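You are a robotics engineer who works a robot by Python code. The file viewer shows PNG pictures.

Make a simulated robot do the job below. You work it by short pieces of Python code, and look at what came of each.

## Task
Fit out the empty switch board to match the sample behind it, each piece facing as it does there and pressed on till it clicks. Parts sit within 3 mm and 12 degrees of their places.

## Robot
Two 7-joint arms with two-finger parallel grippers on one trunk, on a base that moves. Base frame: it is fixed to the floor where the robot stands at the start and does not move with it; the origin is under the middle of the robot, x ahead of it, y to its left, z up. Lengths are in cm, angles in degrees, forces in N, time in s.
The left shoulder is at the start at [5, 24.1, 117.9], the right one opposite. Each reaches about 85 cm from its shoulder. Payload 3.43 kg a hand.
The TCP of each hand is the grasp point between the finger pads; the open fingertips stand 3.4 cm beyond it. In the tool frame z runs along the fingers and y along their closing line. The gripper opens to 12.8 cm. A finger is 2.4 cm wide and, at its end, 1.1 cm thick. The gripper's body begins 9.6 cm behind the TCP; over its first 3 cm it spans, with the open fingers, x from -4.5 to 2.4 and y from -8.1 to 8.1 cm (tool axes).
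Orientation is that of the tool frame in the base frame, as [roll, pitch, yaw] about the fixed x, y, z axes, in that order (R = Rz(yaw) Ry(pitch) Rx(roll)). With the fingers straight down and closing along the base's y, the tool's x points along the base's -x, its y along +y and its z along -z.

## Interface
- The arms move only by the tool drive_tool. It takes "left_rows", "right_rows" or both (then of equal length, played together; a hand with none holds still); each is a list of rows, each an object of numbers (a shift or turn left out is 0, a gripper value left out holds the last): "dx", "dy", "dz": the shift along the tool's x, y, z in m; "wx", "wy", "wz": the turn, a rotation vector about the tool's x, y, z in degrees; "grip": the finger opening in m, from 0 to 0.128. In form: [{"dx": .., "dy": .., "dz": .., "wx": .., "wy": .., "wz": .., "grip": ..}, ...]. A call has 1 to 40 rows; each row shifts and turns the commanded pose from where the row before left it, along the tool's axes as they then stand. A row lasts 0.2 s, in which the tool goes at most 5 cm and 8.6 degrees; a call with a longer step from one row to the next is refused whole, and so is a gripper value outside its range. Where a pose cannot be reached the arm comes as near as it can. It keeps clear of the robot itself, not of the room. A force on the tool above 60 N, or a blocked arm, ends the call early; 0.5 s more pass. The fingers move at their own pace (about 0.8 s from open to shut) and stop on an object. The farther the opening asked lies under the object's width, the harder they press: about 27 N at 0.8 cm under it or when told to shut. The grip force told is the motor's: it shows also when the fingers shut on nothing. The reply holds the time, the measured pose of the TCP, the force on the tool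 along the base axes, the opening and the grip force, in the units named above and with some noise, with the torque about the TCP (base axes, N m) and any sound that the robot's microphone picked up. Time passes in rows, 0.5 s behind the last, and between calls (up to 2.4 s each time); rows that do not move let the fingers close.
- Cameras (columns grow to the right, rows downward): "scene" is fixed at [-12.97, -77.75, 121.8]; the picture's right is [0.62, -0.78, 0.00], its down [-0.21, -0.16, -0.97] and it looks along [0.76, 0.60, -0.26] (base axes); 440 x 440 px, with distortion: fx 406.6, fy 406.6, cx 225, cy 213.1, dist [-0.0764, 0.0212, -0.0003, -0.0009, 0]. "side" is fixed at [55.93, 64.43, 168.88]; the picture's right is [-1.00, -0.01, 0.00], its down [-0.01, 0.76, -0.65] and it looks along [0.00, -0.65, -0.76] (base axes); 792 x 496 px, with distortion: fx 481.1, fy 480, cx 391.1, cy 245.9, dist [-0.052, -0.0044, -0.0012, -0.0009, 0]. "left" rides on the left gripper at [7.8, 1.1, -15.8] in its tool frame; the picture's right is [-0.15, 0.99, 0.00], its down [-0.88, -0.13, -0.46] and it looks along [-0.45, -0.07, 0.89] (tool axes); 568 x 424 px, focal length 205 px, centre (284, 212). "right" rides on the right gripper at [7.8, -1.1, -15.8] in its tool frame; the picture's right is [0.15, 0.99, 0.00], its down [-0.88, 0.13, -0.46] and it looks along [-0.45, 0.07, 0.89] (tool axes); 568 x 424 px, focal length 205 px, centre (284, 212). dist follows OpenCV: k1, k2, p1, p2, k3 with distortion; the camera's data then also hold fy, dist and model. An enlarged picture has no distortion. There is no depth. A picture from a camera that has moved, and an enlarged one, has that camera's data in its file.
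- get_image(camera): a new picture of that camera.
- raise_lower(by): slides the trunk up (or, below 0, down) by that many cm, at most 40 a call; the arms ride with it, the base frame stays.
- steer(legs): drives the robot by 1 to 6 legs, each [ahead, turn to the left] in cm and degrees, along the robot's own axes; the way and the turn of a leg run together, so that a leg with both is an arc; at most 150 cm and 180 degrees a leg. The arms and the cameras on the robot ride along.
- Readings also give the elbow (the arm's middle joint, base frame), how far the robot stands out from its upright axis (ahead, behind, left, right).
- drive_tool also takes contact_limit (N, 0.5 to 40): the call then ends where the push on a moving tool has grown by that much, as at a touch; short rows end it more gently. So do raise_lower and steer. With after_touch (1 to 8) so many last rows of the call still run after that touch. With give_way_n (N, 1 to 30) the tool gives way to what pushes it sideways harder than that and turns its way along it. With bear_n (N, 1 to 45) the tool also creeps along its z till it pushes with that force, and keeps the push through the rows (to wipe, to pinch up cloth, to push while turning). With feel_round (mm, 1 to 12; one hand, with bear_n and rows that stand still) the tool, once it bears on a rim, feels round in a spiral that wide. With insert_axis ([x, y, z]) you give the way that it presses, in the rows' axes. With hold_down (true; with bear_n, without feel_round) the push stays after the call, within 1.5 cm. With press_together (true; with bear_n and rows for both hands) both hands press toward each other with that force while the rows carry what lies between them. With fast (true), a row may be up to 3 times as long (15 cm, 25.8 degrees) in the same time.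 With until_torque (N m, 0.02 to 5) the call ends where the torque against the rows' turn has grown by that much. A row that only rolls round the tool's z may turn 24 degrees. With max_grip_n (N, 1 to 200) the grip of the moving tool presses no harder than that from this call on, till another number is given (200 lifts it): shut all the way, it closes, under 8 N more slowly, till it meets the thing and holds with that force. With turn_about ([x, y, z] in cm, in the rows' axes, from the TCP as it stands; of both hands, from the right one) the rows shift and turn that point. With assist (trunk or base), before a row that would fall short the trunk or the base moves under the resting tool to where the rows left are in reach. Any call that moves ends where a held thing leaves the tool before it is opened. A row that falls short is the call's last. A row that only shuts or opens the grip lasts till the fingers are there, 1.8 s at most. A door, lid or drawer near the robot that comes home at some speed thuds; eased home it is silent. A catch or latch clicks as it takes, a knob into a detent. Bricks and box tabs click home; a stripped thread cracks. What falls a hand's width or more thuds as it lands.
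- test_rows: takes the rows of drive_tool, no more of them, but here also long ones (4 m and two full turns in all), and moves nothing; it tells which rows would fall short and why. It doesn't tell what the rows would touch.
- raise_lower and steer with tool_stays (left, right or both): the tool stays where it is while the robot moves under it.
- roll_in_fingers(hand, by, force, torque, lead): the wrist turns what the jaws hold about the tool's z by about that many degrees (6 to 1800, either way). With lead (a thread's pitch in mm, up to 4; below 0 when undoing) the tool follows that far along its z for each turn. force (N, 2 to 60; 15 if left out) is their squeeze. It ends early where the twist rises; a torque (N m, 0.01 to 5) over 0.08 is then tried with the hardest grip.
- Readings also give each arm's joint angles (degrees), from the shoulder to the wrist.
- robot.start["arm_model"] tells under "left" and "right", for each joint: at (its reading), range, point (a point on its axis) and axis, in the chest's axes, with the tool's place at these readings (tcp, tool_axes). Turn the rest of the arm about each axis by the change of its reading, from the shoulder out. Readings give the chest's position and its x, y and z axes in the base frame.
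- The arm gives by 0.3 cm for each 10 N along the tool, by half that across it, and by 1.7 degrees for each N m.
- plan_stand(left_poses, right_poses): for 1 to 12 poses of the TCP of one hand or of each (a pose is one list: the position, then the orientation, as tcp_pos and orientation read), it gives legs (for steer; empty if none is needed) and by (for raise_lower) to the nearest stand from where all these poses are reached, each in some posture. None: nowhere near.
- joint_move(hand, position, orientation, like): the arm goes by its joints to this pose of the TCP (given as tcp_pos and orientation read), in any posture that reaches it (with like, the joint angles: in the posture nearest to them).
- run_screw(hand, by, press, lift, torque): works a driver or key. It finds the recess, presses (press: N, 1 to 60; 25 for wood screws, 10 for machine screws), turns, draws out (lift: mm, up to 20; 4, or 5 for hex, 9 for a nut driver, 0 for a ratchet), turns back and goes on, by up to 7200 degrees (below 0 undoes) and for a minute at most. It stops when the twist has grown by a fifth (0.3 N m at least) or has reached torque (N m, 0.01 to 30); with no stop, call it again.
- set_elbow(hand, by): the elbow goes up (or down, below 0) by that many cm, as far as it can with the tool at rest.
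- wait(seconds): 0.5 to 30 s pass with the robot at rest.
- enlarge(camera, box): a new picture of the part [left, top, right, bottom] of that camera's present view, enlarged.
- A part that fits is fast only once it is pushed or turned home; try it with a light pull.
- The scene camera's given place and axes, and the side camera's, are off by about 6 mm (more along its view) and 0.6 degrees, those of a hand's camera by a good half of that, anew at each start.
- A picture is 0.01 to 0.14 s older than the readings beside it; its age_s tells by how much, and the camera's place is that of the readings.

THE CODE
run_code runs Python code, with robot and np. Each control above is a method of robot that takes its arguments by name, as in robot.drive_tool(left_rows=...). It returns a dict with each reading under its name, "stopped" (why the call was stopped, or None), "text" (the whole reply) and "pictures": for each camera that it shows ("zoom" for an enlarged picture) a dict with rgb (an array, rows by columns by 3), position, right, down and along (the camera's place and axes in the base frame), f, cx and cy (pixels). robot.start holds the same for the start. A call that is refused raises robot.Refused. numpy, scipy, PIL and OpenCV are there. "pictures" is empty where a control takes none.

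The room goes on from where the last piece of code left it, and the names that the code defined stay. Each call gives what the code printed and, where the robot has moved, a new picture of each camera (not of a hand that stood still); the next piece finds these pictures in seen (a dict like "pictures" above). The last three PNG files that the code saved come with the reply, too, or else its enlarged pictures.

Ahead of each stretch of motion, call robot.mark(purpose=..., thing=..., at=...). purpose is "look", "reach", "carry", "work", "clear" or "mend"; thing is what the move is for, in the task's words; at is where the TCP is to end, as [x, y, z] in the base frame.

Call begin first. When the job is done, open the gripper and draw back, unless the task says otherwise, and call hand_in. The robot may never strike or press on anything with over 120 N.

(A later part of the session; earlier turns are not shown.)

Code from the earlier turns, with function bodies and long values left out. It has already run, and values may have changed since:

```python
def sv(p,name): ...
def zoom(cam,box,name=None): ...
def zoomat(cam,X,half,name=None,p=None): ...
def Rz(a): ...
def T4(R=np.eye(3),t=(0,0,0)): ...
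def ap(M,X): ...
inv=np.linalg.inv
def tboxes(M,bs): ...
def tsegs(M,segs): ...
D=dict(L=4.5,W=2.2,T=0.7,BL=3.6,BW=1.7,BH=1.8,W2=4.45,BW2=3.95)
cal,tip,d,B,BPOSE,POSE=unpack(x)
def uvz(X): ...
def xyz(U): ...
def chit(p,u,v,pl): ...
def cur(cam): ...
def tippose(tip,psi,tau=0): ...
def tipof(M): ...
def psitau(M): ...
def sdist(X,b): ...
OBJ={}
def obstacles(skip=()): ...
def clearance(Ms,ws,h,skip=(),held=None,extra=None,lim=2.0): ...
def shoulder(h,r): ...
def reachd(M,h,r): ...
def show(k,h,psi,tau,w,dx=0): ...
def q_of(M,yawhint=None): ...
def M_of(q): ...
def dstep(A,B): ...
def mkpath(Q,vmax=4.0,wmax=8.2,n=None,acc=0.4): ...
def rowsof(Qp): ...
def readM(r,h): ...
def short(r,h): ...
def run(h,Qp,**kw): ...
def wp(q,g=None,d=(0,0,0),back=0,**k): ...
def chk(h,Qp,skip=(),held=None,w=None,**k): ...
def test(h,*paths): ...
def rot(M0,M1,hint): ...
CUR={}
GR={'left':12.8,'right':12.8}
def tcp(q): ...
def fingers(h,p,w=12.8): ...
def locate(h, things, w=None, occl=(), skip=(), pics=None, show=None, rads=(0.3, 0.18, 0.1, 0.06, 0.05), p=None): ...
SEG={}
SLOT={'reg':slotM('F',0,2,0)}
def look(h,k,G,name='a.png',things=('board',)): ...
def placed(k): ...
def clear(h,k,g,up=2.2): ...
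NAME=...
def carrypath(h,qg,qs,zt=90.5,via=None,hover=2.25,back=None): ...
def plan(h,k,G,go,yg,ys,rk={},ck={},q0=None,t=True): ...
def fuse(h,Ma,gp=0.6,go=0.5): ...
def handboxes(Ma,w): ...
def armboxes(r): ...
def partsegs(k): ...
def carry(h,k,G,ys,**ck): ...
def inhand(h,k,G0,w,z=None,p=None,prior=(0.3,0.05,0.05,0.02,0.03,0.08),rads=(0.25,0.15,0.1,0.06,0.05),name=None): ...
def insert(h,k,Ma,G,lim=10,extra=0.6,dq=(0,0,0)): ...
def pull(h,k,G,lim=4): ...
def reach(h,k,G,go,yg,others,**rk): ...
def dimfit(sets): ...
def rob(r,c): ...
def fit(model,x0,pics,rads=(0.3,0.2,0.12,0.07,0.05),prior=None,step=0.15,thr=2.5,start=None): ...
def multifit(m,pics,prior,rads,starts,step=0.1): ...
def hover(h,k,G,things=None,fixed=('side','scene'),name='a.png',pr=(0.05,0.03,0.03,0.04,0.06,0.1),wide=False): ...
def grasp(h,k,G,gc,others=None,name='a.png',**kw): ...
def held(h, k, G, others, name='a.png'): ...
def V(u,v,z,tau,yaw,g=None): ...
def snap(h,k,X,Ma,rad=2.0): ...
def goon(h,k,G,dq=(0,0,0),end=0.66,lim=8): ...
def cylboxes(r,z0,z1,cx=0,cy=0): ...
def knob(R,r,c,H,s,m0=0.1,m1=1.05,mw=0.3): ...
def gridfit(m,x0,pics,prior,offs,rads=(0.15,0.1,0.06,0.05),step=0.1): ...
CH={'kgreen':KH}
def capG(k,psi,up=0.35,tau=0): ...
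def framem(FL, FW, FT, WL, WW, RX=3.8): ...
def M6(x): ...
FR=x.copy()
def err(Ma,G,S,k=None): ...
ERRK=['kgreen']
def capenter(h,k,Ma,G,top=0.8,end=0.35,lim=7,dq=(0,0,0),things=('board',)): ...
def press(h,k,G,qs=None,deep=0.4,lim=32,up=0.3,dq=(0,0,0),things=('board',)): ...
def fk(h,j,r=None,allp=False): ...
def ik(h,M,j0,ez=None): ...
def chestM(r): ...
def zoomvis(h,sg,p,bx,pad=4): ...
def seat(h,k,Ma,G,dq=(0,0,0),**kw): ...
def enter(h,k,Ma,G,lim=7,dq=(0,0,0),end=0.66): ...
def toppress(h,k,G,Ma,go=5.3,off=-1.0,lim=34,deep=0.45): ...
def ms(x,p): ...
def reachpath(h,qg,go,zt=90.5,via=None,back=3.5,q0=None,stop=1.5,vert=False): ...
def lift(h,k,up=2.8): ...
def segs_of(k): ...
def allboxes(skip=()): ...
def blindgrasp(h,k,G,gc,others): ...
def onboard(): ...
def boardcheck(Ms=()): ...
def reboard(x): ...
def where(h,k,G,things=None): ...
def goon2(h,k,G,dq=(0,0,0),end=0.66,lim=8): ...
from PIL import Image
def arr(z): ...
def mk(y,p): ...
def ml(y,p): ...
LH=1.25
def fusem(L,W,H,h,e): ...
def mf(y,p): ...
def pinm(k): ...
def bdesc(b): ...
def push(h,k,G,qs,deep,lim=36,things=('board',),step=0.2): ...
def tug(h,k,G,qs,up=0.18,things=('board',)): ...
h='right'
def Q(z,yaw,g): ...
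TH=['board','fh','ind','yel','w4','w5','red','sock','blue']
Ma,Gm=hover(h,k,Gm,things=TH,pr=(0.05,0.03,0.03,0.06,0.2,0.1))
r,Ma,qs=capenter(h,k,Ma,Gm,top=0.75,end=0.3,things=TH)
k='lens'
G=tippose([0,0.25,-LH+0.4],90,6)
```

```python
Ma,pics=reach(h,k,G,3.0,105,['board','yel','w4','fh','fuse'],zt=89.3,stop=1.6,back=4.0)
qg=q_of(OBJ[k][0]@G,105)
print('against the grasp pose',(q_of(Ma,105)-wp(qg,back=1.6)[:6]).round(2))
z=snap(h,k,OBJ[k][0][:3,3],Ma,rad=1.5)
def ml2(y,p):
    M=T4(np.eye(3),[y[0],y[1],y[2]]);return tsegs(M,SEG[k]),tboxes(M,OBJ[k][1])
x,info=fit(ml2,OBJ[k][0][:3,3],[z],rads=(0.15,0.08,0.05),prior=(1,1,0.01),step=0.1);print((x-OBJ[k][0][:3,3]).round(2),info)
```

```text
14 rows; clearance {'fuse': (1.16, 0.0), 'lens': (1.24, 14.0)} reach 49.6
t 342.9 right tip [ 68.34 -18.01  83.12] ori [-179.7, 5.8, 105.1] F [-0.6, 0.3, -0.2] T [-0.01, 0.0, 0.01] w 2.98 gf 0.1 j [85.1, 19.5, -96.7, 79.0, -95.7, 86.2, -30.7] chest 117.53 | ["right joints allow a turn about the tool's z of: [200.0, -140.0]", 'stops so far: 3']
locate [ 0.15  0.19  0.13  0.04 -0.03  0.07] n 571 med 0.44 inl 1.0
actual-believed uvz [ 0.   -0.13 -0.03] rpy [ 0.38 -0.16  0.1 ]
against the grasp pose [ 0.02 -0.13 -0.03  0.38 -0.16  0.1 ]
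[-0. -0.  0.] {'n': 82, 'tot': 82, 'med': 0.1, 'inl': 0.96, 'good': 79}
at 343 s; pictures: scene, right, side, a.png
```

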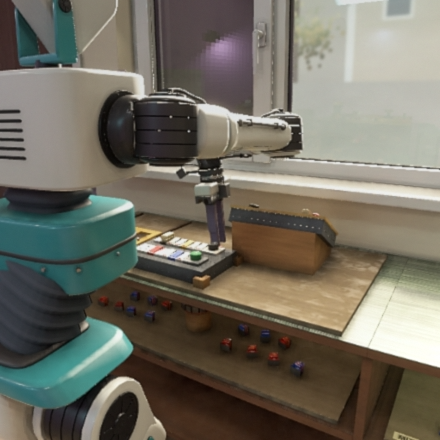

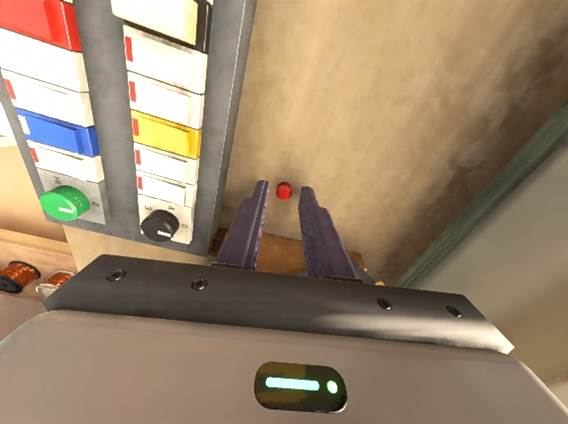

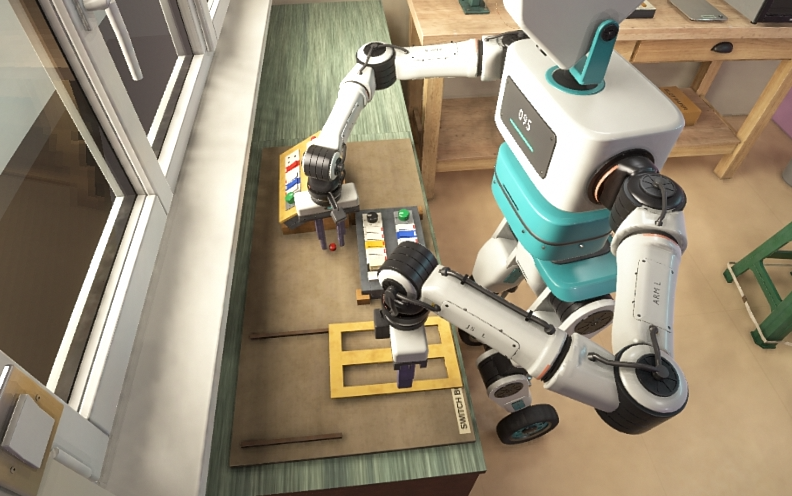

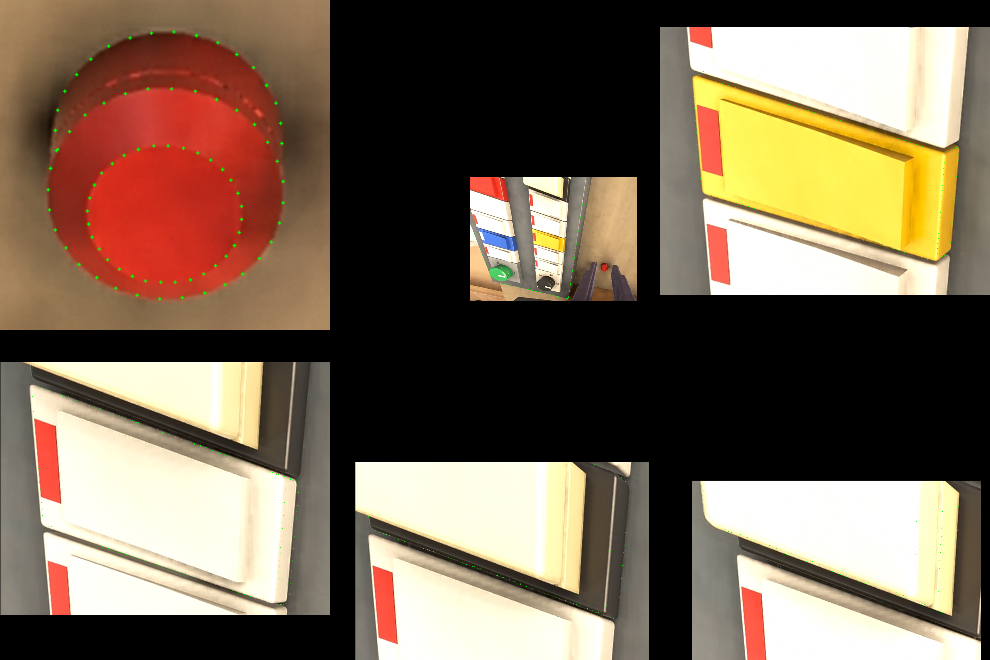

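```python
Gm=grasp(h,k,G,0.7,others=[k,'board','yel','w4','w3','reg'])
```

```text
t 344.9 right tip [ 68.46 -18.08  81.49] ori [-179.9, 6.2, 104.6] F [-0.5, -0.3, -0.4] T [0.01, 0.03, 0.0] w 1.64 gf 22.2 j [83.7, 18.8, -97.6, 78.0, -97.0, 85.0, -30.3] chest 117.53 | ["right joints allow a turn about the tool's z of: [200.0, -140.0]", 'stops so far: 3']
locate [ 0.01  0.12 -0.15  0.01  0.03  0.  ] n 500 med 0.46 inl 1.0
actual-believed uvz [ 0.09 -0.05 -0.07] rpy [ 0.09  0.45 -0.36]
held [-0.02 -0.02 -0.   -0.    0.    0.  ] {'n': 63, 'tot': 65, 'med': 0.13, 'inl': 1.0, 'good': 63} against plan [ 0.03 -0.02 -0.07] tau 6.45
at 345 s; pictures: scene, right, side, a.png
```

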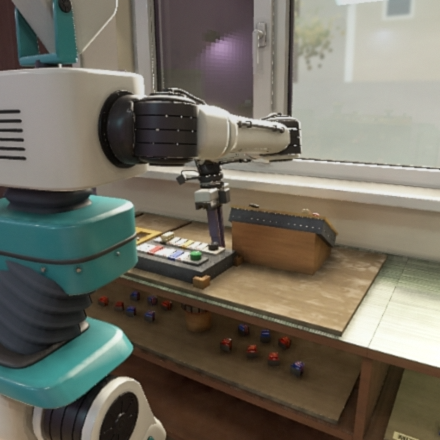

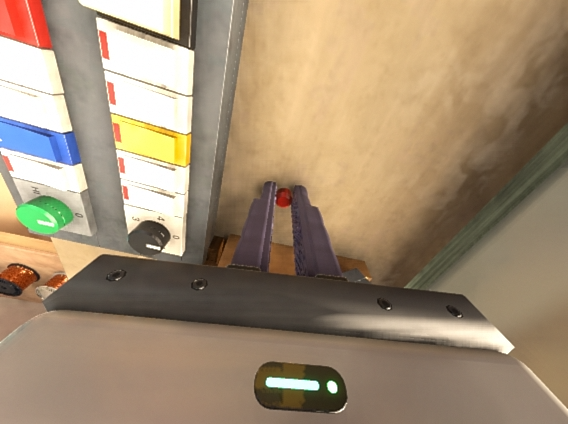

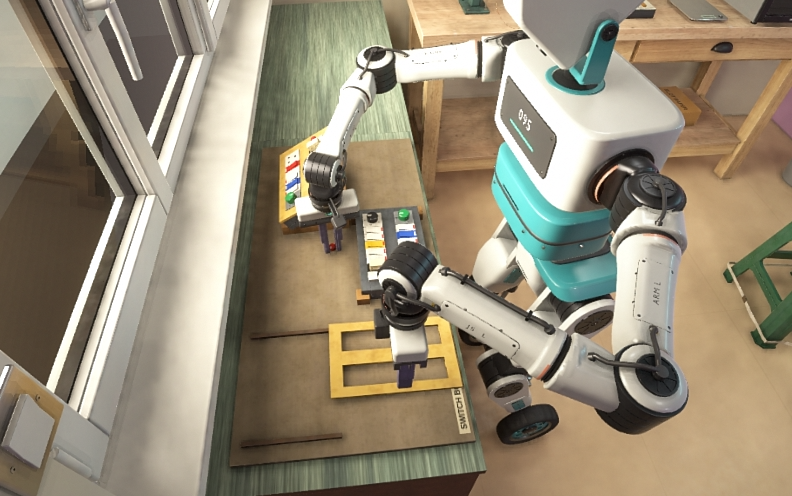

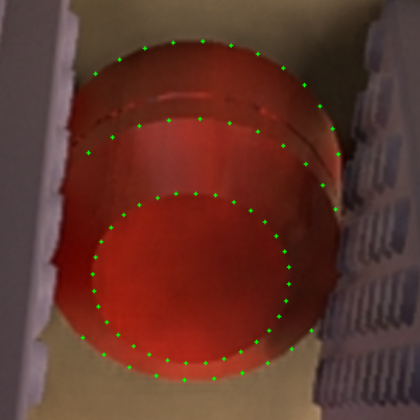

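```python
r=carry(h,k,Gm,96,zt=89.5,hover=1.6,back=3.5)
zs,m,x=boardcheck();reboard(x)
TH=['board','ind','fuse','yel','w4','w5','red','sock','blue']
Ma,Gm=hover(h,k,Gm,things=TH,pr=(0.05,0.03,0.03,0.1,0.3,0.01),fixed=('scene',))
```

```text
9 rows; clearance {'fuse': (0.55, 9.0), 'ind': (0.9, 9.0), 'fh': (1.57, 9.0)} reach 49.9
t 347.0 right tip [58.39 -5.63 87.52] ori [-179.7, 6.4, 96.3] F [-0.1, 0.4, 0.2] T [0.01, -0.03, -0.02] w 1.64 gf 23.0 j [88.2, 1.6, -93.6, 80.8, -91.3, 92.5, -3.1] chest 117.53 | ["right joints allow a turn about the tool's z of: [170.0, -170.0]", 'stops so far: 3']
board moved by [-0.015 -0.033  0.021] -0.01 {'n': 745, 'tot': 842, 'med': 0.28, 'inl': 0.9, 'good': 672}
locate [ 0.05  0.    0.02 -0.02  0.02 -0.01] n 421 med 0.53 inl 1.0
all cams [ 0.03 -0.01 -0.07  0.   -0.06 -0.  ] {'n': 94, 'tot': 97, 'med': 0.2, 'inl': 0.94, 'good': 88}
part against slot: bottom against seat [-0.04  0.15  1.71] rpy [-0.05  0.34  0.09]
at 347 s; pictures: scene, right, side, a.png
```

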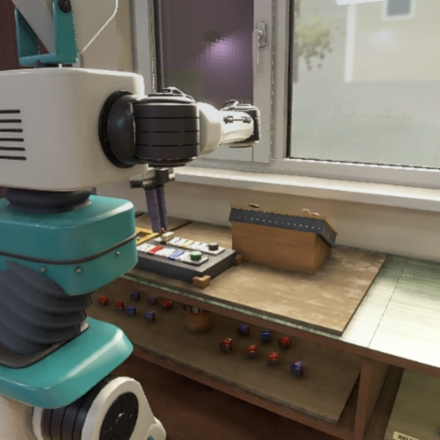

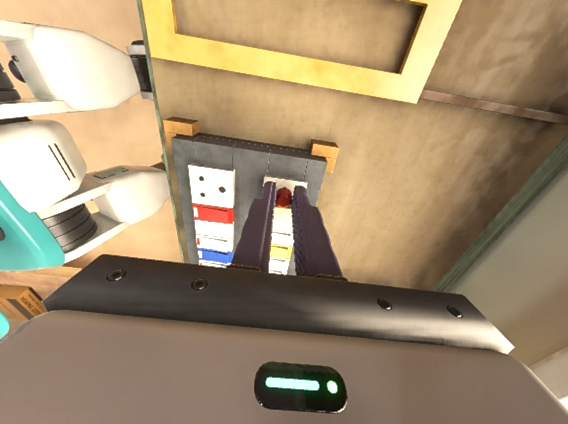

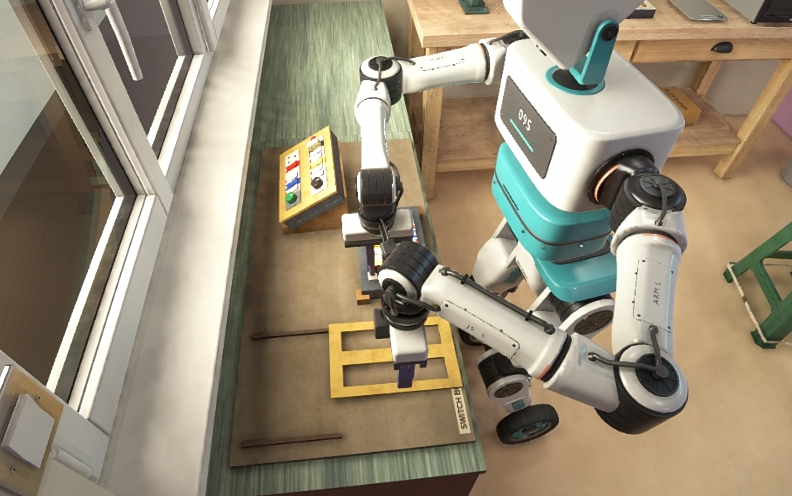

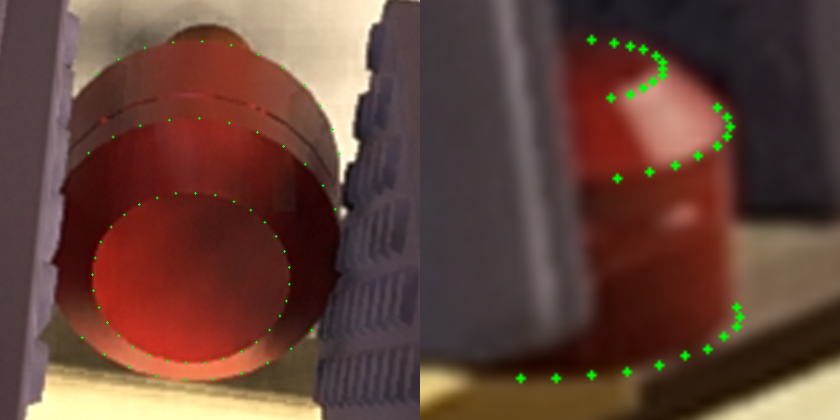

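```python
r,Ma,qs=capenter(h,k,Ma,Gm,top=0.85,end=0.3,things=TH,dq=xyz([0.01,0.02,0.03]))
sv(zoomat('scene',SLOT[k][:3,3],37),'c.png')
```

```text
t 349.2 right tip [58.5  -5.78 86.2 ] ori [179.5, 6.5, 96.3] F [-1.2, 0.3, -0.3] T [0.04, 0.0, -0.01] w 1.64 gf 23.0 j [87.1, 1.9, -94.9, 81.4, -92.9, 91.2, -2.6] chest 117.53 | ["right joints allow a turn about the tool's z of: [170.0, -170.0]", 'stops so far: 3']
locate [-0.02  0.11 -0.04 -0.02  0.01 -0.03] n 417 med 0.46 inl 1.0
part against slot: bottom against seat [ 0.02 -0.08  0.25] rpy [-0.18 -0.34  0.13]
at 349 s; pictures: scene, right, side, c.png
```

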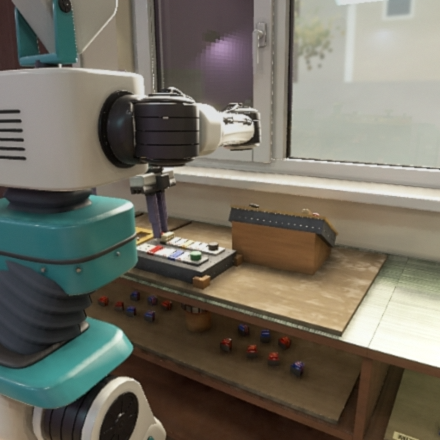

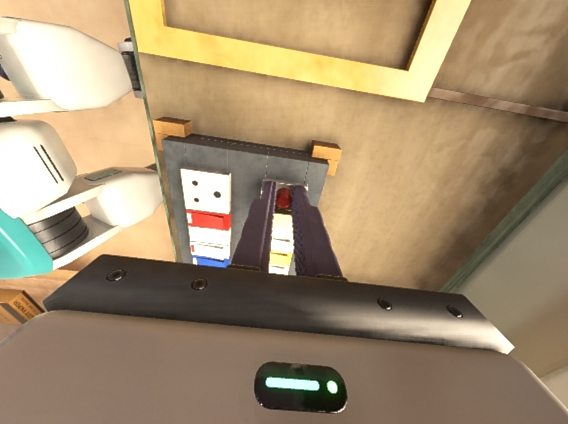

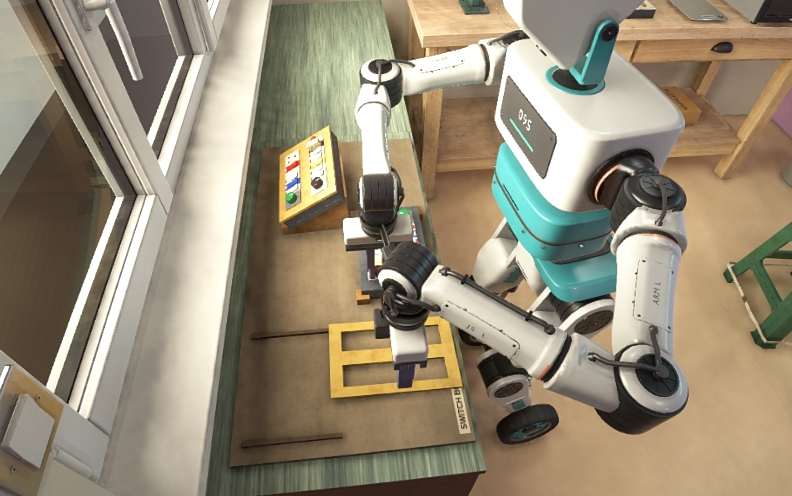

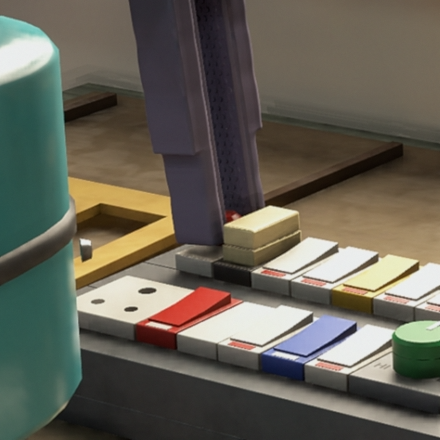

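```python
robot.mark(purpose='work',thing=NAME[k],at=tcp(qs))
r,Ma=push(h,k,Gm,qs,0.7,things=TH)
sv(zoomat('scene',SLOT[k][:3,3],37),'c.png')
```

```text
t 350.4 right tip [58.43 -5.66 85.79] ori [179.4, 6.6, 96.2] F [-1.2, -1.7, 16.4] T [-0.19, 0.0, -0.01] w 1.64 gf 23.0 j [86.8, 1.5, -95.1, 80.9, -93.2, 91.0, -2.6] chest 117.47 | ["right joints allow a turn about the tool's z of: [170.0, -170.0]", 'heard: snap', 'stops so far: 3']
locate [ 0.06 -0.01  0.03 -0.01  0.02 -0.02] n 400 med 0.47 inl 1.0
part against slot: bottom against seat [ 0.02 -0.02  0.05] rpy [-0.24 -0.57  0.03]
at 350 s; pictures: scene, side, c.png
```

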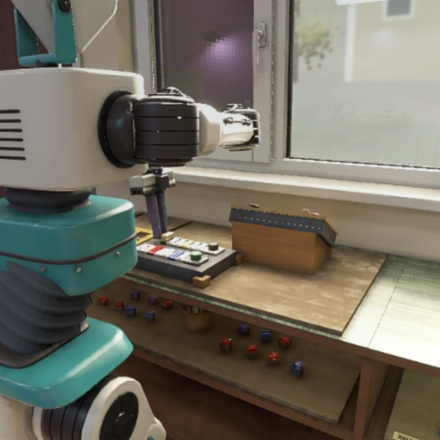

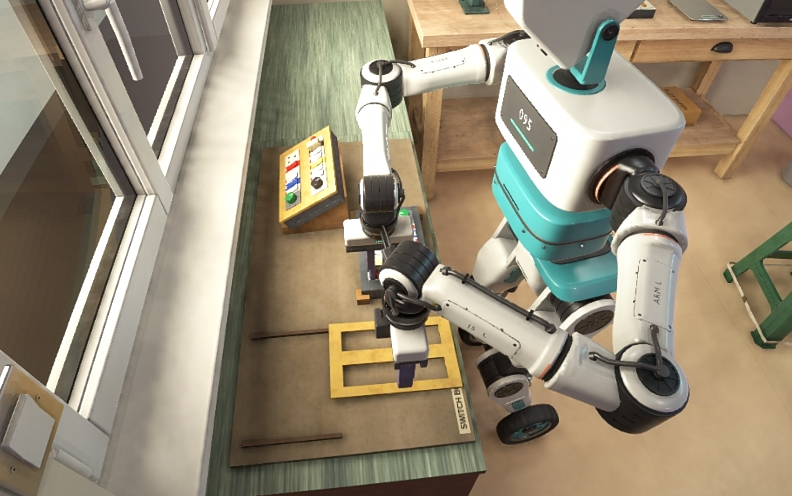

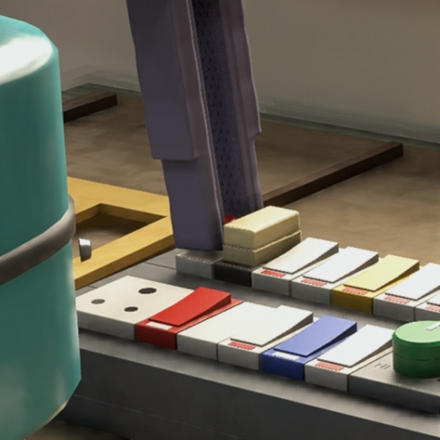

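```python
q=CUR[h].copy();placed(k)
n=wp(q,GR[h],z=qs[2]+0.03);o=n.copy();o[6]=2.5
up1=wp(o,2.5,d=(0,0.1,1.0));up2=wp(o,2.6,d=(0,0.2,2.6))
PARKR=V(50,-46,96,0,120,8.0)
B=mkpath([up2,V(57.5,-9,91.5,5,98,3.5),V(53,-30,95,2,112,6.5),PARKR],acc=0.6)
P=np.vstack([wp(q,GR[h]),wp(q,GR[h],z=qs[2]-0.3),n,o,up1,B])
c=chk(h,P[4:],skip=('mat',));test(h,P)
robot.mark(purpose='clear',thing=NAME[k],at=tcp(PARKR))
r=run(h,P)
zs,m,x=boardcheck()
sv(zoom('scene',[125,215,240,330]),'c.png')
```

```text
14 rows; clearance {'board': (1.97, 0.0), 'ind': (1.11, 0.0), 'fh': (1.33, 0.0), 'lens': (0.55, 0.0), 'fuse': (0.48, 0.0)} reach 49.2
TEST: every row is in reach
t 354.8 right tip [ 49.89 -45.95  95.99] ori [179.8, 0.0, 119.8] F [0.1, -0.1, 0.1] T [0.03, 0.01, 0.01] w 7.98 gf 0.0 j [91.5, 91.2, -79.5, 134.5, -81.6, 98.4, -62.0] chest 117.86 | ["right joints allow a turn about the tool's z of: [230.0, -110.0]", 'stops so far: 3']
board moved by [ 0.013 -0.005  0.009] -0.05 {'n': 1060, 'tot': 1152, 'med': 0.32, 'inl': 0.91, 'good': 964}
at 355 s; pictures: scene, right, side, c.png
```

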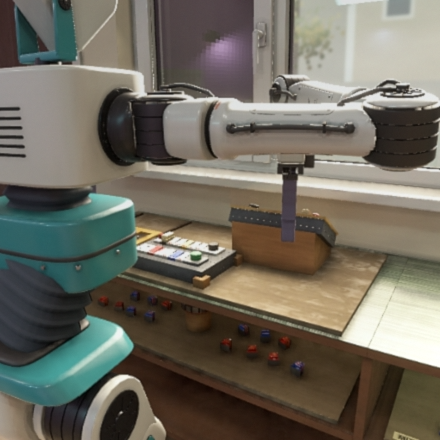

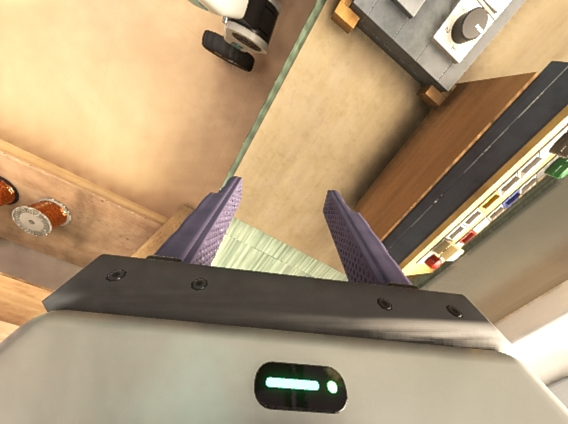

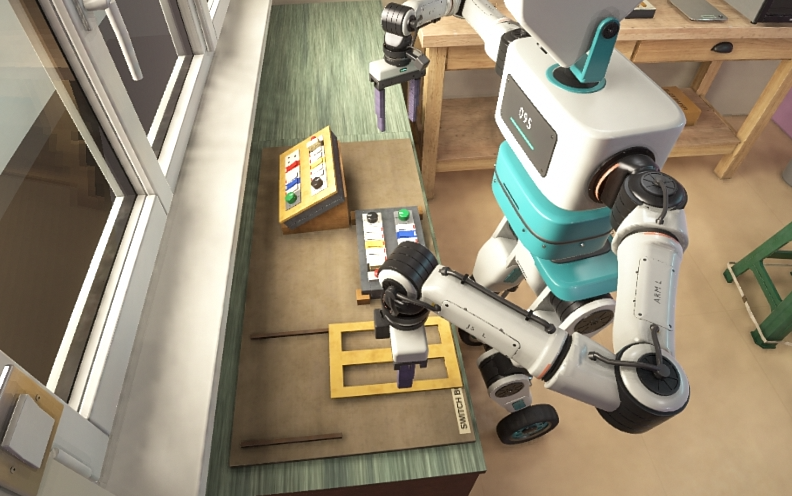

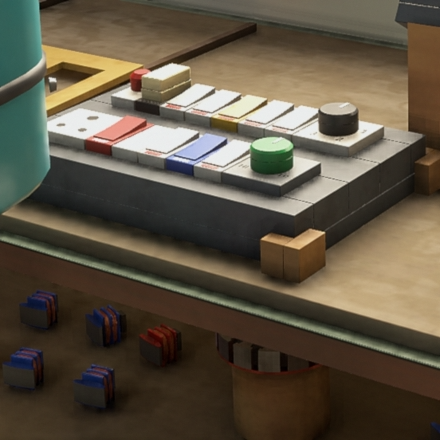

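```python
reboard(x)
h='left';k='frame';ERRK[0]=k
print(FR,OBJ[k][0].round(3),BPOSE,uvz(BPOSE[:3]))
print([ (b[0][:3,3].round(3),b[1].round(3)) for b in OBJ[k][1]])
print('frame' in SLOT, SLOT.get('frame'))
sv(zoom('side',[320,305,480,405]),'a.png');sv(zoom('side',[255,120,395,240]),'b.png')
p=cur('left');Image.fromarray(p['rgb']).save('c.png')
print(uvz(CUR['left'][:3]),CUR['left'][3:],GR)
```

```text
[ 5.55057034e+01  1.79592690e+01  8.21746327e+01  9.63175225e+01
  6.18840656e-03 -1.95423083e+00  2.52309381e+01  1.62197823e+01
  5.83160745e-01  2.03716247e+01  4.63162110e+00  3.80197614e+00] [[-1.1000e-01 -9.9300e-01 -3.4000e-02  5.5506e+01]
 [ 9.9400e-01 -1.1000e-01 -4.0000e-03  1.7959e+01]
 [-0.0000e+00 -3.4000e-02  9.9900e-01  8.2175e+01]
 [ 0.0000e+00  0.0000e+00  0.0000e+00  1.0000e+00]] [55.90135821 -8.80953528 84.74536572  6.13736073] [ 54.61017739 -14.84244882  84.74536572]
[(array([ 0.   ,  0.   , -0.292]), array([ 1.486, 12.615,  0.292])), (array([ 7.114,  0.   , -0.292]), array([ 0.996, 12.615,  0.292])), (array([-7.114,  0.   , -0.292]), array([ 0.996, 12.615,  0.292])), (array([ 0.   , 11.401, -0.292]), array([8.11 , 1.215, 0.292])), (array([  0.   , -11.401,  -0.292]), array([8.11 , 1.215, 0.292]))]
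False None
[56.61592954 21.23841887 94.28691547] [179.96171411   0.44569966 185.7240524 ] {'left': np.float64(4.6), 'right': np.float64(7.999999999999999)}
at 355 s; pictures: a.png, b.png, c.png
```

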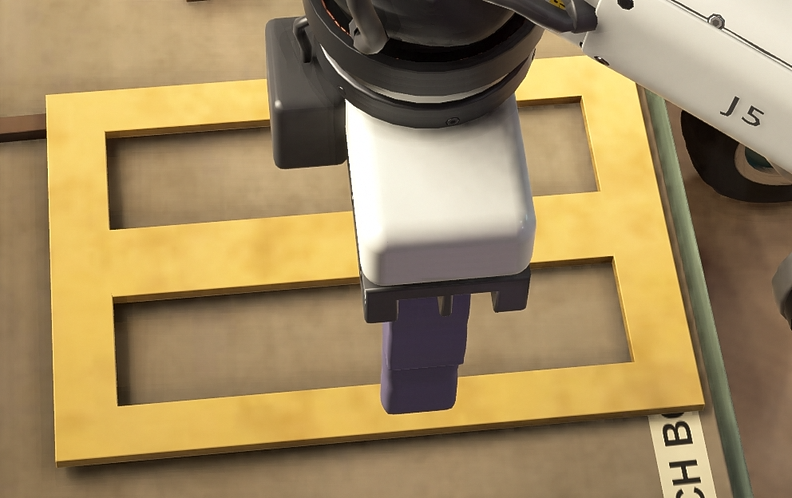

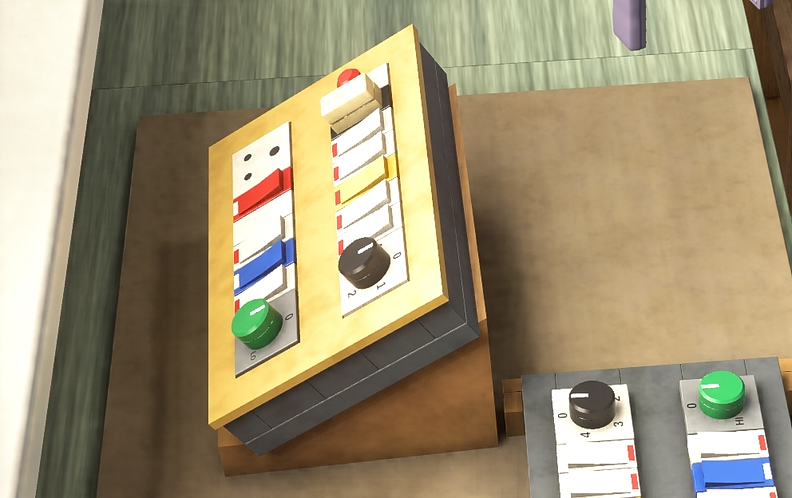

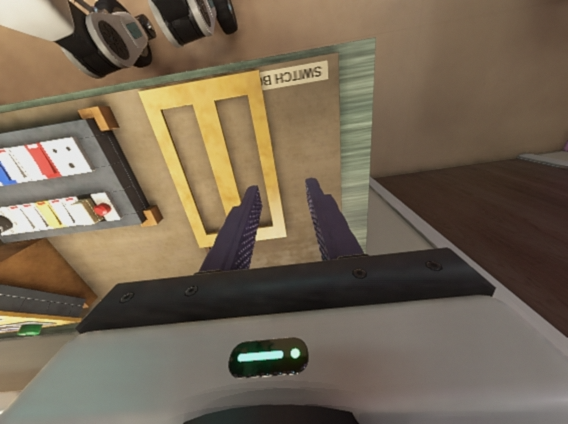

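```python
FT=FR[8];CH[k]=FT
def frameslot():
    c=0.5*(SLOT['yel'][:3,3]+SLOT['w6'][:3,3]);yaw=np.degrees(np.arctan2(SLOT['reg'][1,0],SLOT['reg'][0,0]))
    return T4(Rz(yaw+180),[c[0],c[1],c[2]-D['T']+FT])
SLOT[k]=frameslot();print(uvz(SLOT[k][:3,3]),uvz(SLOT['blank'][:3,3]),uvz(SLOT['w5'][:3,3]))
G=tippose([0,-2.25,-0.26],90,0)
qg=q_of(OBJ[k][0]@G,186);qs=q_of(SLOT[k]@G,276);print(uvz(qg[:3]),qg[3:],uvz(qs[:3]),qs[3:])
P1=reachpath(h,qg,4.3,via=[wp(0.5*(CUR[h]+qg)+np.r_[xyz([0.5,-2,0]),0,0,0],4.4)],back=3.2,stop=1.3)
chk(h,P1,skip=('mat',))
def framecarry(q0,qs,hover=2.9):
    a=wp(q0,d=(0,0,2.5));b=wp(qs,d=(0,0,hover+1.4))
    via=[]
    for t,s,z in((0.1,0.22,88.5),(0.42,0.75,90.3),(0.8,0.98,90.3)):
        m=a+(b-a)*t;m[2]=z;m[3:6]=a[3:6]+(b[3:6]-a[3:6])*s;via.append(m)
    return mkpath([wp(q0),a]+via+[b,wp(qs,d=(0,0,hover))],vmax=3.0,wmax=6.5)
P2=framecarry(qg,qs)
chk(h,P2,skip=(k,'mat'),held=tboxes(inv(G),OBJ[k][1]),w=2.9)
for p_ in P2: 
    M=M_of(p_)@inv(G);cs=ap(M,np.array([[8.1,12.6,-FT],[-8.1,12.6,-FT],[8.1,-12.6,-FT],[-8.1,-12.6,-FT]]));U=np.array([uvz(c) for c in cs])
    print(uvz(p_[:3]).round(1),p_[3:6].round(1),'u',U[:,0].min().round(1),U[:,0].max().round(1),'v',U[:,1].min().round(1),'z',U[:,2].min().round(1))
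test(h,CUR[h][None],P1,P2,qs[None])
print(clearance([M_of(wp(qs,d=(0,0,0.75)))],3.5,h,skip=(k,)))
```

```text
[ 54.61017739 -14.84244882  85.36352646] [ 50.81458609 -12.58501961  85.52342639] [ 58.41457155 -12.59988664  85.52342639]
[59.38840683 11.81301169 81.99151149] [180.00619201   1.95423082 186.31773365] [ 54.61457882 -12.59245313  85.10352646] [180.           0.         276.13736073]
7 rows; clearance {'frame': (1.23, 7.0)} reach 41.1
20 rows; clearance {'sample': (0.89, 16.5), 'fuse': (0.83, 20.0), 'kblack': (1.29, 20.0), 'kgreen': (1.29, 20.0), 'lens': (1.12, 20.0), 'ind': (1.71, 20.0), 'w1': (1.75, 20.0), 'w2': (1.75, 20.0), 'w3': (1.75, 20.0), 'red': (1.75, 20.0), 'w4': (1.75, 20.0), 'yel': (1.75, 20.0), 'w5': (1.75, 20.0), 'fh': (1.77, 20.0), 'w6': (1.75, 20.0), 'blue': (1.75, 20.0)} reach 43.2
[59.4 11.8 82. ] [180.    2.  186.3] u 44.5 69.8 v 3.7 z 81.2
[59.4 11.8 82.9] [180.    2.  186.3] u 44.5 69.8 v 3.7 z 82.0
[59.4 11.8 85. ] [180.    1.9 186.7] u 44.5 69.8 v 3.6 z 84.2
[59.2 11.  86.8] [180.    1.8 192.9] u 43.6 70.5 v 1.3 z 86.0
[59.1 10.2 87.8] [180.    1.7 199.3] u 42.8 71.0 v -1.0 z 87.1
[58.9  9.4 88.5] [180.    1.5 205.7] u 42.2 71.4 v -3.2 z 87.8
[58.8  8.6 88.9] [180.    1.4 212.1] u 41.9 71.6 v -5.2 z 88.2
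[58.6  7.7 89.3] [180.    1.3 218.5] u 41.7 71.7 v -7.0 z 88.6
[58.4  6.9 89.6] [180.    1.1 224.9] u 41.8 71.6 v -8.7 z 89.0
[58.2  5.9 89.8] [180.    1.  231.3] u 42.0 71.3 v -10.3 z 89.3
[58.   4.9 90.1] [180.    0.8 237.7] u 42.5 70.8 v -11.8 z 89.5
[57.8  3.7 90.2] [180.    0.7 244.1] u 43.1 70.2 v -13.1 z 89.7
[57.5  2.4 90.3] [180.    0.6 250.5] u 43.8 69.3 v -14.5 z 89.8
[57.2  0.6 90.3] [180.    0.4 256.9] u 44.6 68.3 v -16.1 z 89.9
[56.8 -1.6 90.3] [180.    0.3 263.3] u 45.5 67.0 v -17.9 z 89.9
[56.2 -4.3 90.3] [1.800e+02 1.000e-01 2.696e+02] u 46.5 65.5 v -20.0 z 89.9
[55.7 -7.2 90.3] [180.   0. 274.] u 47.0 64.2 v -22.4 z 90.0
[ 55.1 -10.   90.2] [180.    0.  275.3] u 46.8 63.4 v -25.0 z 89.8
[ 54.7 -12.1  89.8] [180.   0. 276.] u 46.5 62.9 v -27.0 z 89.4
[ 54.6 -12.6  88.6] [180.    0.  276.1] u 46.5 62.7 v -27.5 z 88.3
[ 54.6 -12.6  88. ] [180.    0.  276.1] u 46.5 62.7 v -27.5 z 87.7
TEST: every row is in reach
{'board': (1.11, 0), 'red': (0.15, 0), 'w4': (0.2, 0), 'yel': (0.2, 0), 'blank': (0.33, 0), 'w5': (0.13, 0), 'w6': (0.15, 0)}
at 355 s; pictures: scene, side
```

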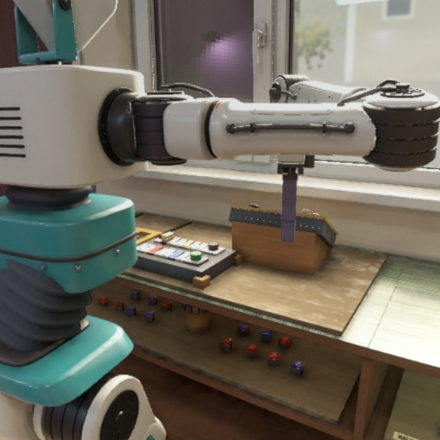

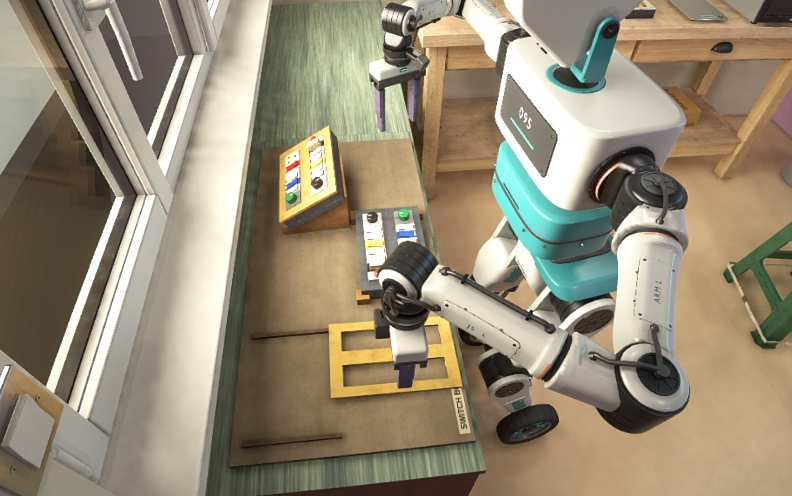

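```python
def framecarry(q0,qs,hover=3.0):
    a=wp(q0,d=(0,0,2.5));b=wp(qs,d=(0,0,hover+1.2))
    via=[]
    for t,s,z,u in((0.1,0.22,88.5,58.3),(0.42,0.78,90.2,55.6),(0.8,0.99,90.2,54.5)):
        m=a+(b-a)*t;m[:3]=xyz([u,uvz(m[:3])[1],z]);m[3:6]=a[3:6]+(b[3:6]-a[3:6])*s;via.append(m)
    return mkpath([wp(q0),a]+via+[b,wp(qs,d=(0,0,hover))],vmax=3.0,wmax=6.5)
P2=framecarry(qg,qs)
print(chk(h,P2,skip=(k,'mat'),held=tboxes(inv(G),OBJ[k][1]),w=2.9).get('sample'))
robot.mark(purpose='reach',thing=NAME[k],at=tcp(qg))
r=run(h,P1);assert not r['stopped']
Ma,pics=locate(h,[k],show='a.png');print('against the grasp pose',(q_of(Ma,186)-wp(qg,back=1.3)[:6]).round(2))
Ma2,pics=locate(h,[k,'board','sock','ind','red']);print('against the grasp pose',(q_of(Ma2,186)-wp(qg,back=1.3)[:6]).round(2))
```

```text
20 rows; clearance {'sample': (1.27, 19.0), 'fuse': (0.9, 20.0), 'kblack': (1.36, 20.0), 'kgreen': (1.36, 20.0), 'lens': (1.21, 20.0), 'w1': (1.84, 20.0), 'w2': (1.85, 20.0), 'ind': (1.79, 20.0), 'w3': (1.85, 20.0), 'red': (1.84, 20.0), 'w4': (1.85, 20.0), 'yel': (1.85, 20.0), 'w5': (1.85, 20.0), 'fh': (1.86, 20.0), 'w6': (1.84, 20.0), 'blue': (1.84, 20.0)} reach 43.2
(1.27, 38)
t 356.8 left tip [59.32 11.8  83.13] ori [180.0, 1.7, -173.7] F [1.3, 0.0, 0.6] T [0.0, -0.03, 0.03] w 4.31 gf 0.1 j [75.8, 44.4, -85.7, 102.0, 77.5, -85.6, 50.0] chest 117.86 | ["left joints allow a turn about the tool's z of: [220.0, -120.0]", 'stops so far: 3']
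locate [-0.12 -0.04 -0.02  0.   -0.    0.05] n 925 med 0.14 inl 1.0
against the grasp pose [ 0.01  0.06 -0.11 -0.15 -0.14  0.  ]
locate [-0.11 -0.04 -0.01  0.    0.02  0.09] n 1232 med 0.17 inl 1.0
against the grasp pose [ 0.02  0.07 -0.1  -0.15 -0.16  0.04]
at 357 s; pictures: scene, left, side, a.png
```

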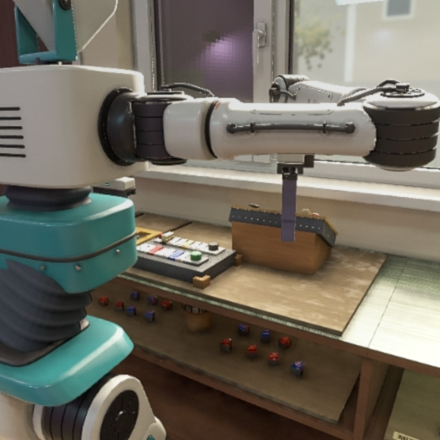

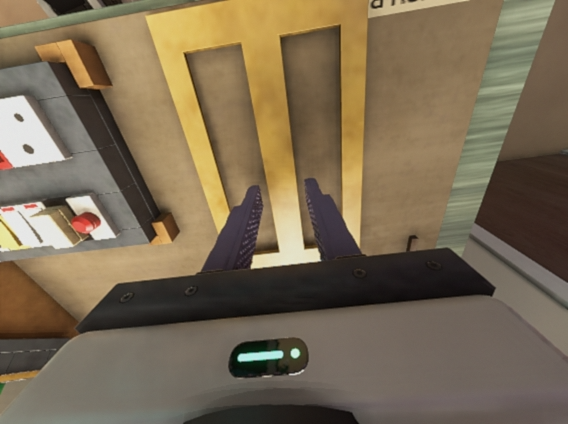

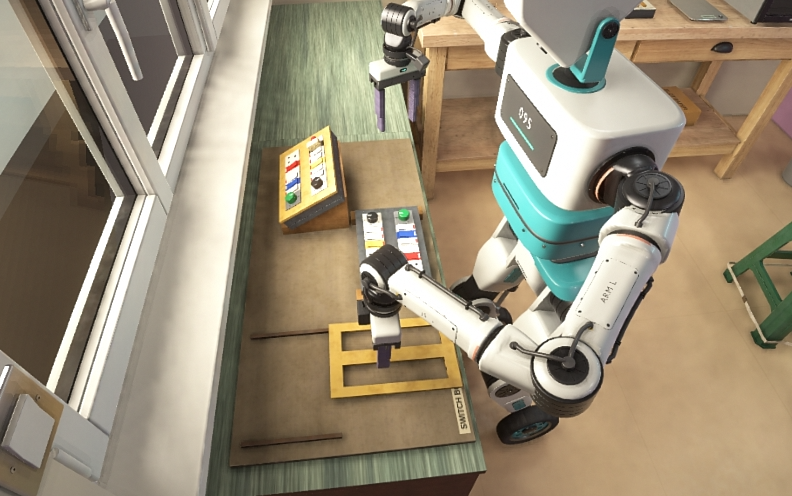

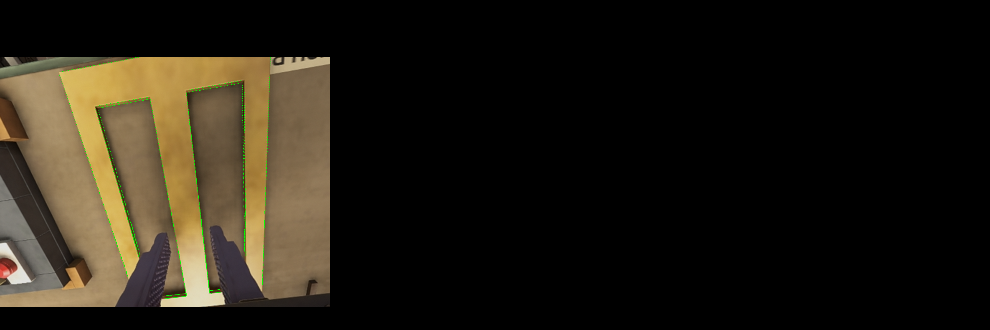

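```python
fuse(h,Ma,0.9,0.6)
P=mkpath([wp(CUR[h],4.3),wp(qg,3.9)],vmax=0.8)
r=run(h,P)
Ma,pics=locate(h,[k],w=3.9);Ga=inv(OBJ[k][0])@Ma;print('tip in the frame',tipof(Ga).round(2),psitau(Ga),(q_of(Ma,186)-qg).round(2))
sv(zoomat('side',tipof(Ma),41),'b.png');sv(zoomat('left',tipof(Ma),36),'c.png')
```

```text
actual-believed uvz [ 0.02  0.06 -0.11] rpy [-0.15 -0.14  0.  ]
t 357.9 left tip [59.45 11.79 82.07] ori [179.8, 1.7, -173.6] F [0.2, 0.2, 0.4] T [-0.01, -0.01, -0.02] w 3.89 gf 0.1 j [76.5, 44.1, -87.9, 101.5, 77.6, -83.7, 50.3] chest 117.43 | ["left joints allow a turn about the tool's z of: [220.0, -120.0]", 'stops so far: 3']
locate [-0.08  0.09 -0.04  0.01 -0.01  0.06] n 898 med 0.14 inl 1.0
tip in the frame [-0.02 -2.28 -0.16] (np.float64(90.05509112607078), np.float64(-0.17940168489835007)) [ 0.03 -0.01  0.1  -0.13 -0.18  0.06]
at 358 s; pictures: scene, left, side, b.png, c.png
```

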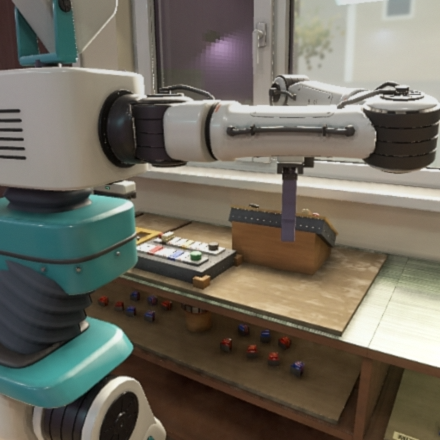

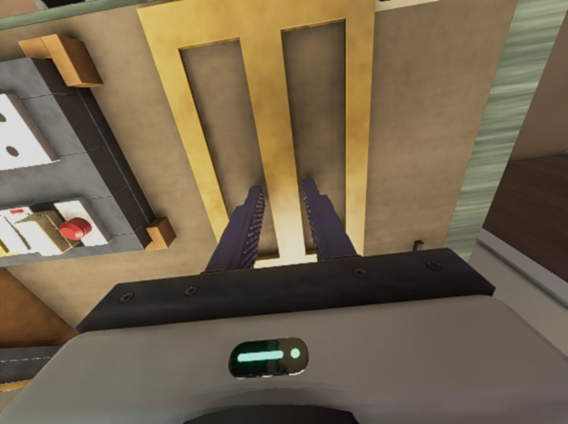

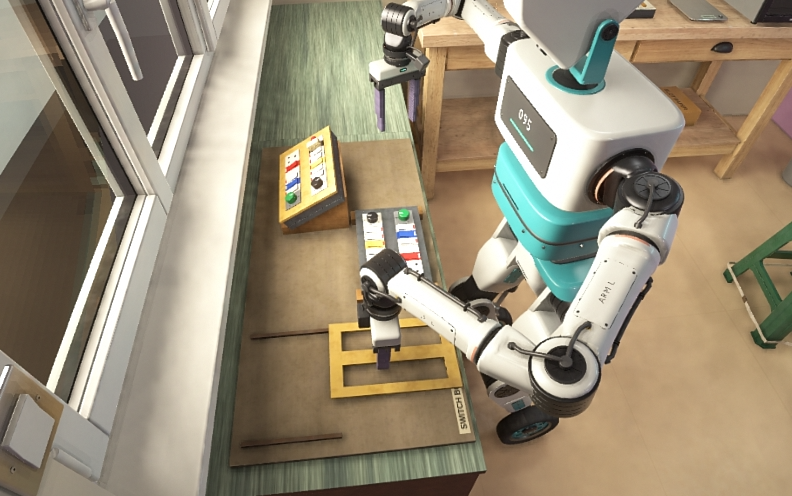

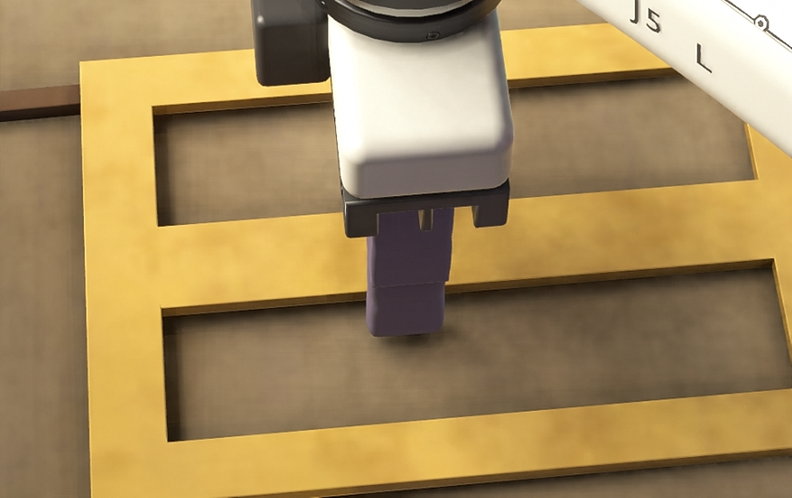

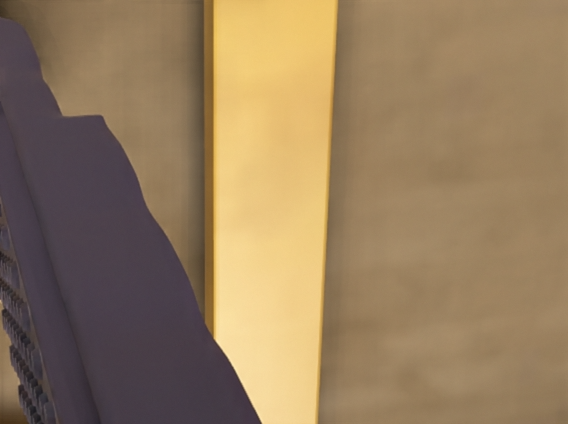

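```python
q=CUR[h].copy();q2=wp(q,d=(0,0,-0.14))
P=np.vstack([wp(q,3.9),wp(q2,3.9),wp(q2,3.9),wp(q2,1.9)])
r=run(h,P)
w=r['left_grip_width']
Ma,pics=locate(h,[k],w=w);Ga=inv(OBJ[k][0])@Ma;print('tip in the frame',tipof(Ga).round(2),psitau(Ga),(q_of(Ma,186)-qg).round(2))
sv(zoomat('side',tipof(Ma),41),'b.png');sv(zoom('left',[236,160,332,232]),'c.png')
```

```text
t 359.0 left tip [59.44 11.7  81.78] ori [-179.6, 1.9, -173.7] F [0.6, -0.4, 1.4] T [-0.05, -0.03, -0.04] w 2.88 gf 26.5 j [76.1, 44.5, -87.9, 101.9, 77.4, -83.1, 50.2] chest 117.44 | ["left joints allow a turn about the tool's z of: [220.0, -120.0]", 'stops so far: 3']
locate [-0.16  0.19 -0.08  0.04 -0.02  0.09] n 804 med 0.24 inl 1.0
tip in the frame [ 0.03 -2.2  -0.37] (np.float64(90.08109923060022), np.float64(0.06779073977922498)) [-0.05  0.02 -0.12  0.31  0.07  0.08]
at 359 s; pictures: scene, left, side, b.png, c.png
```

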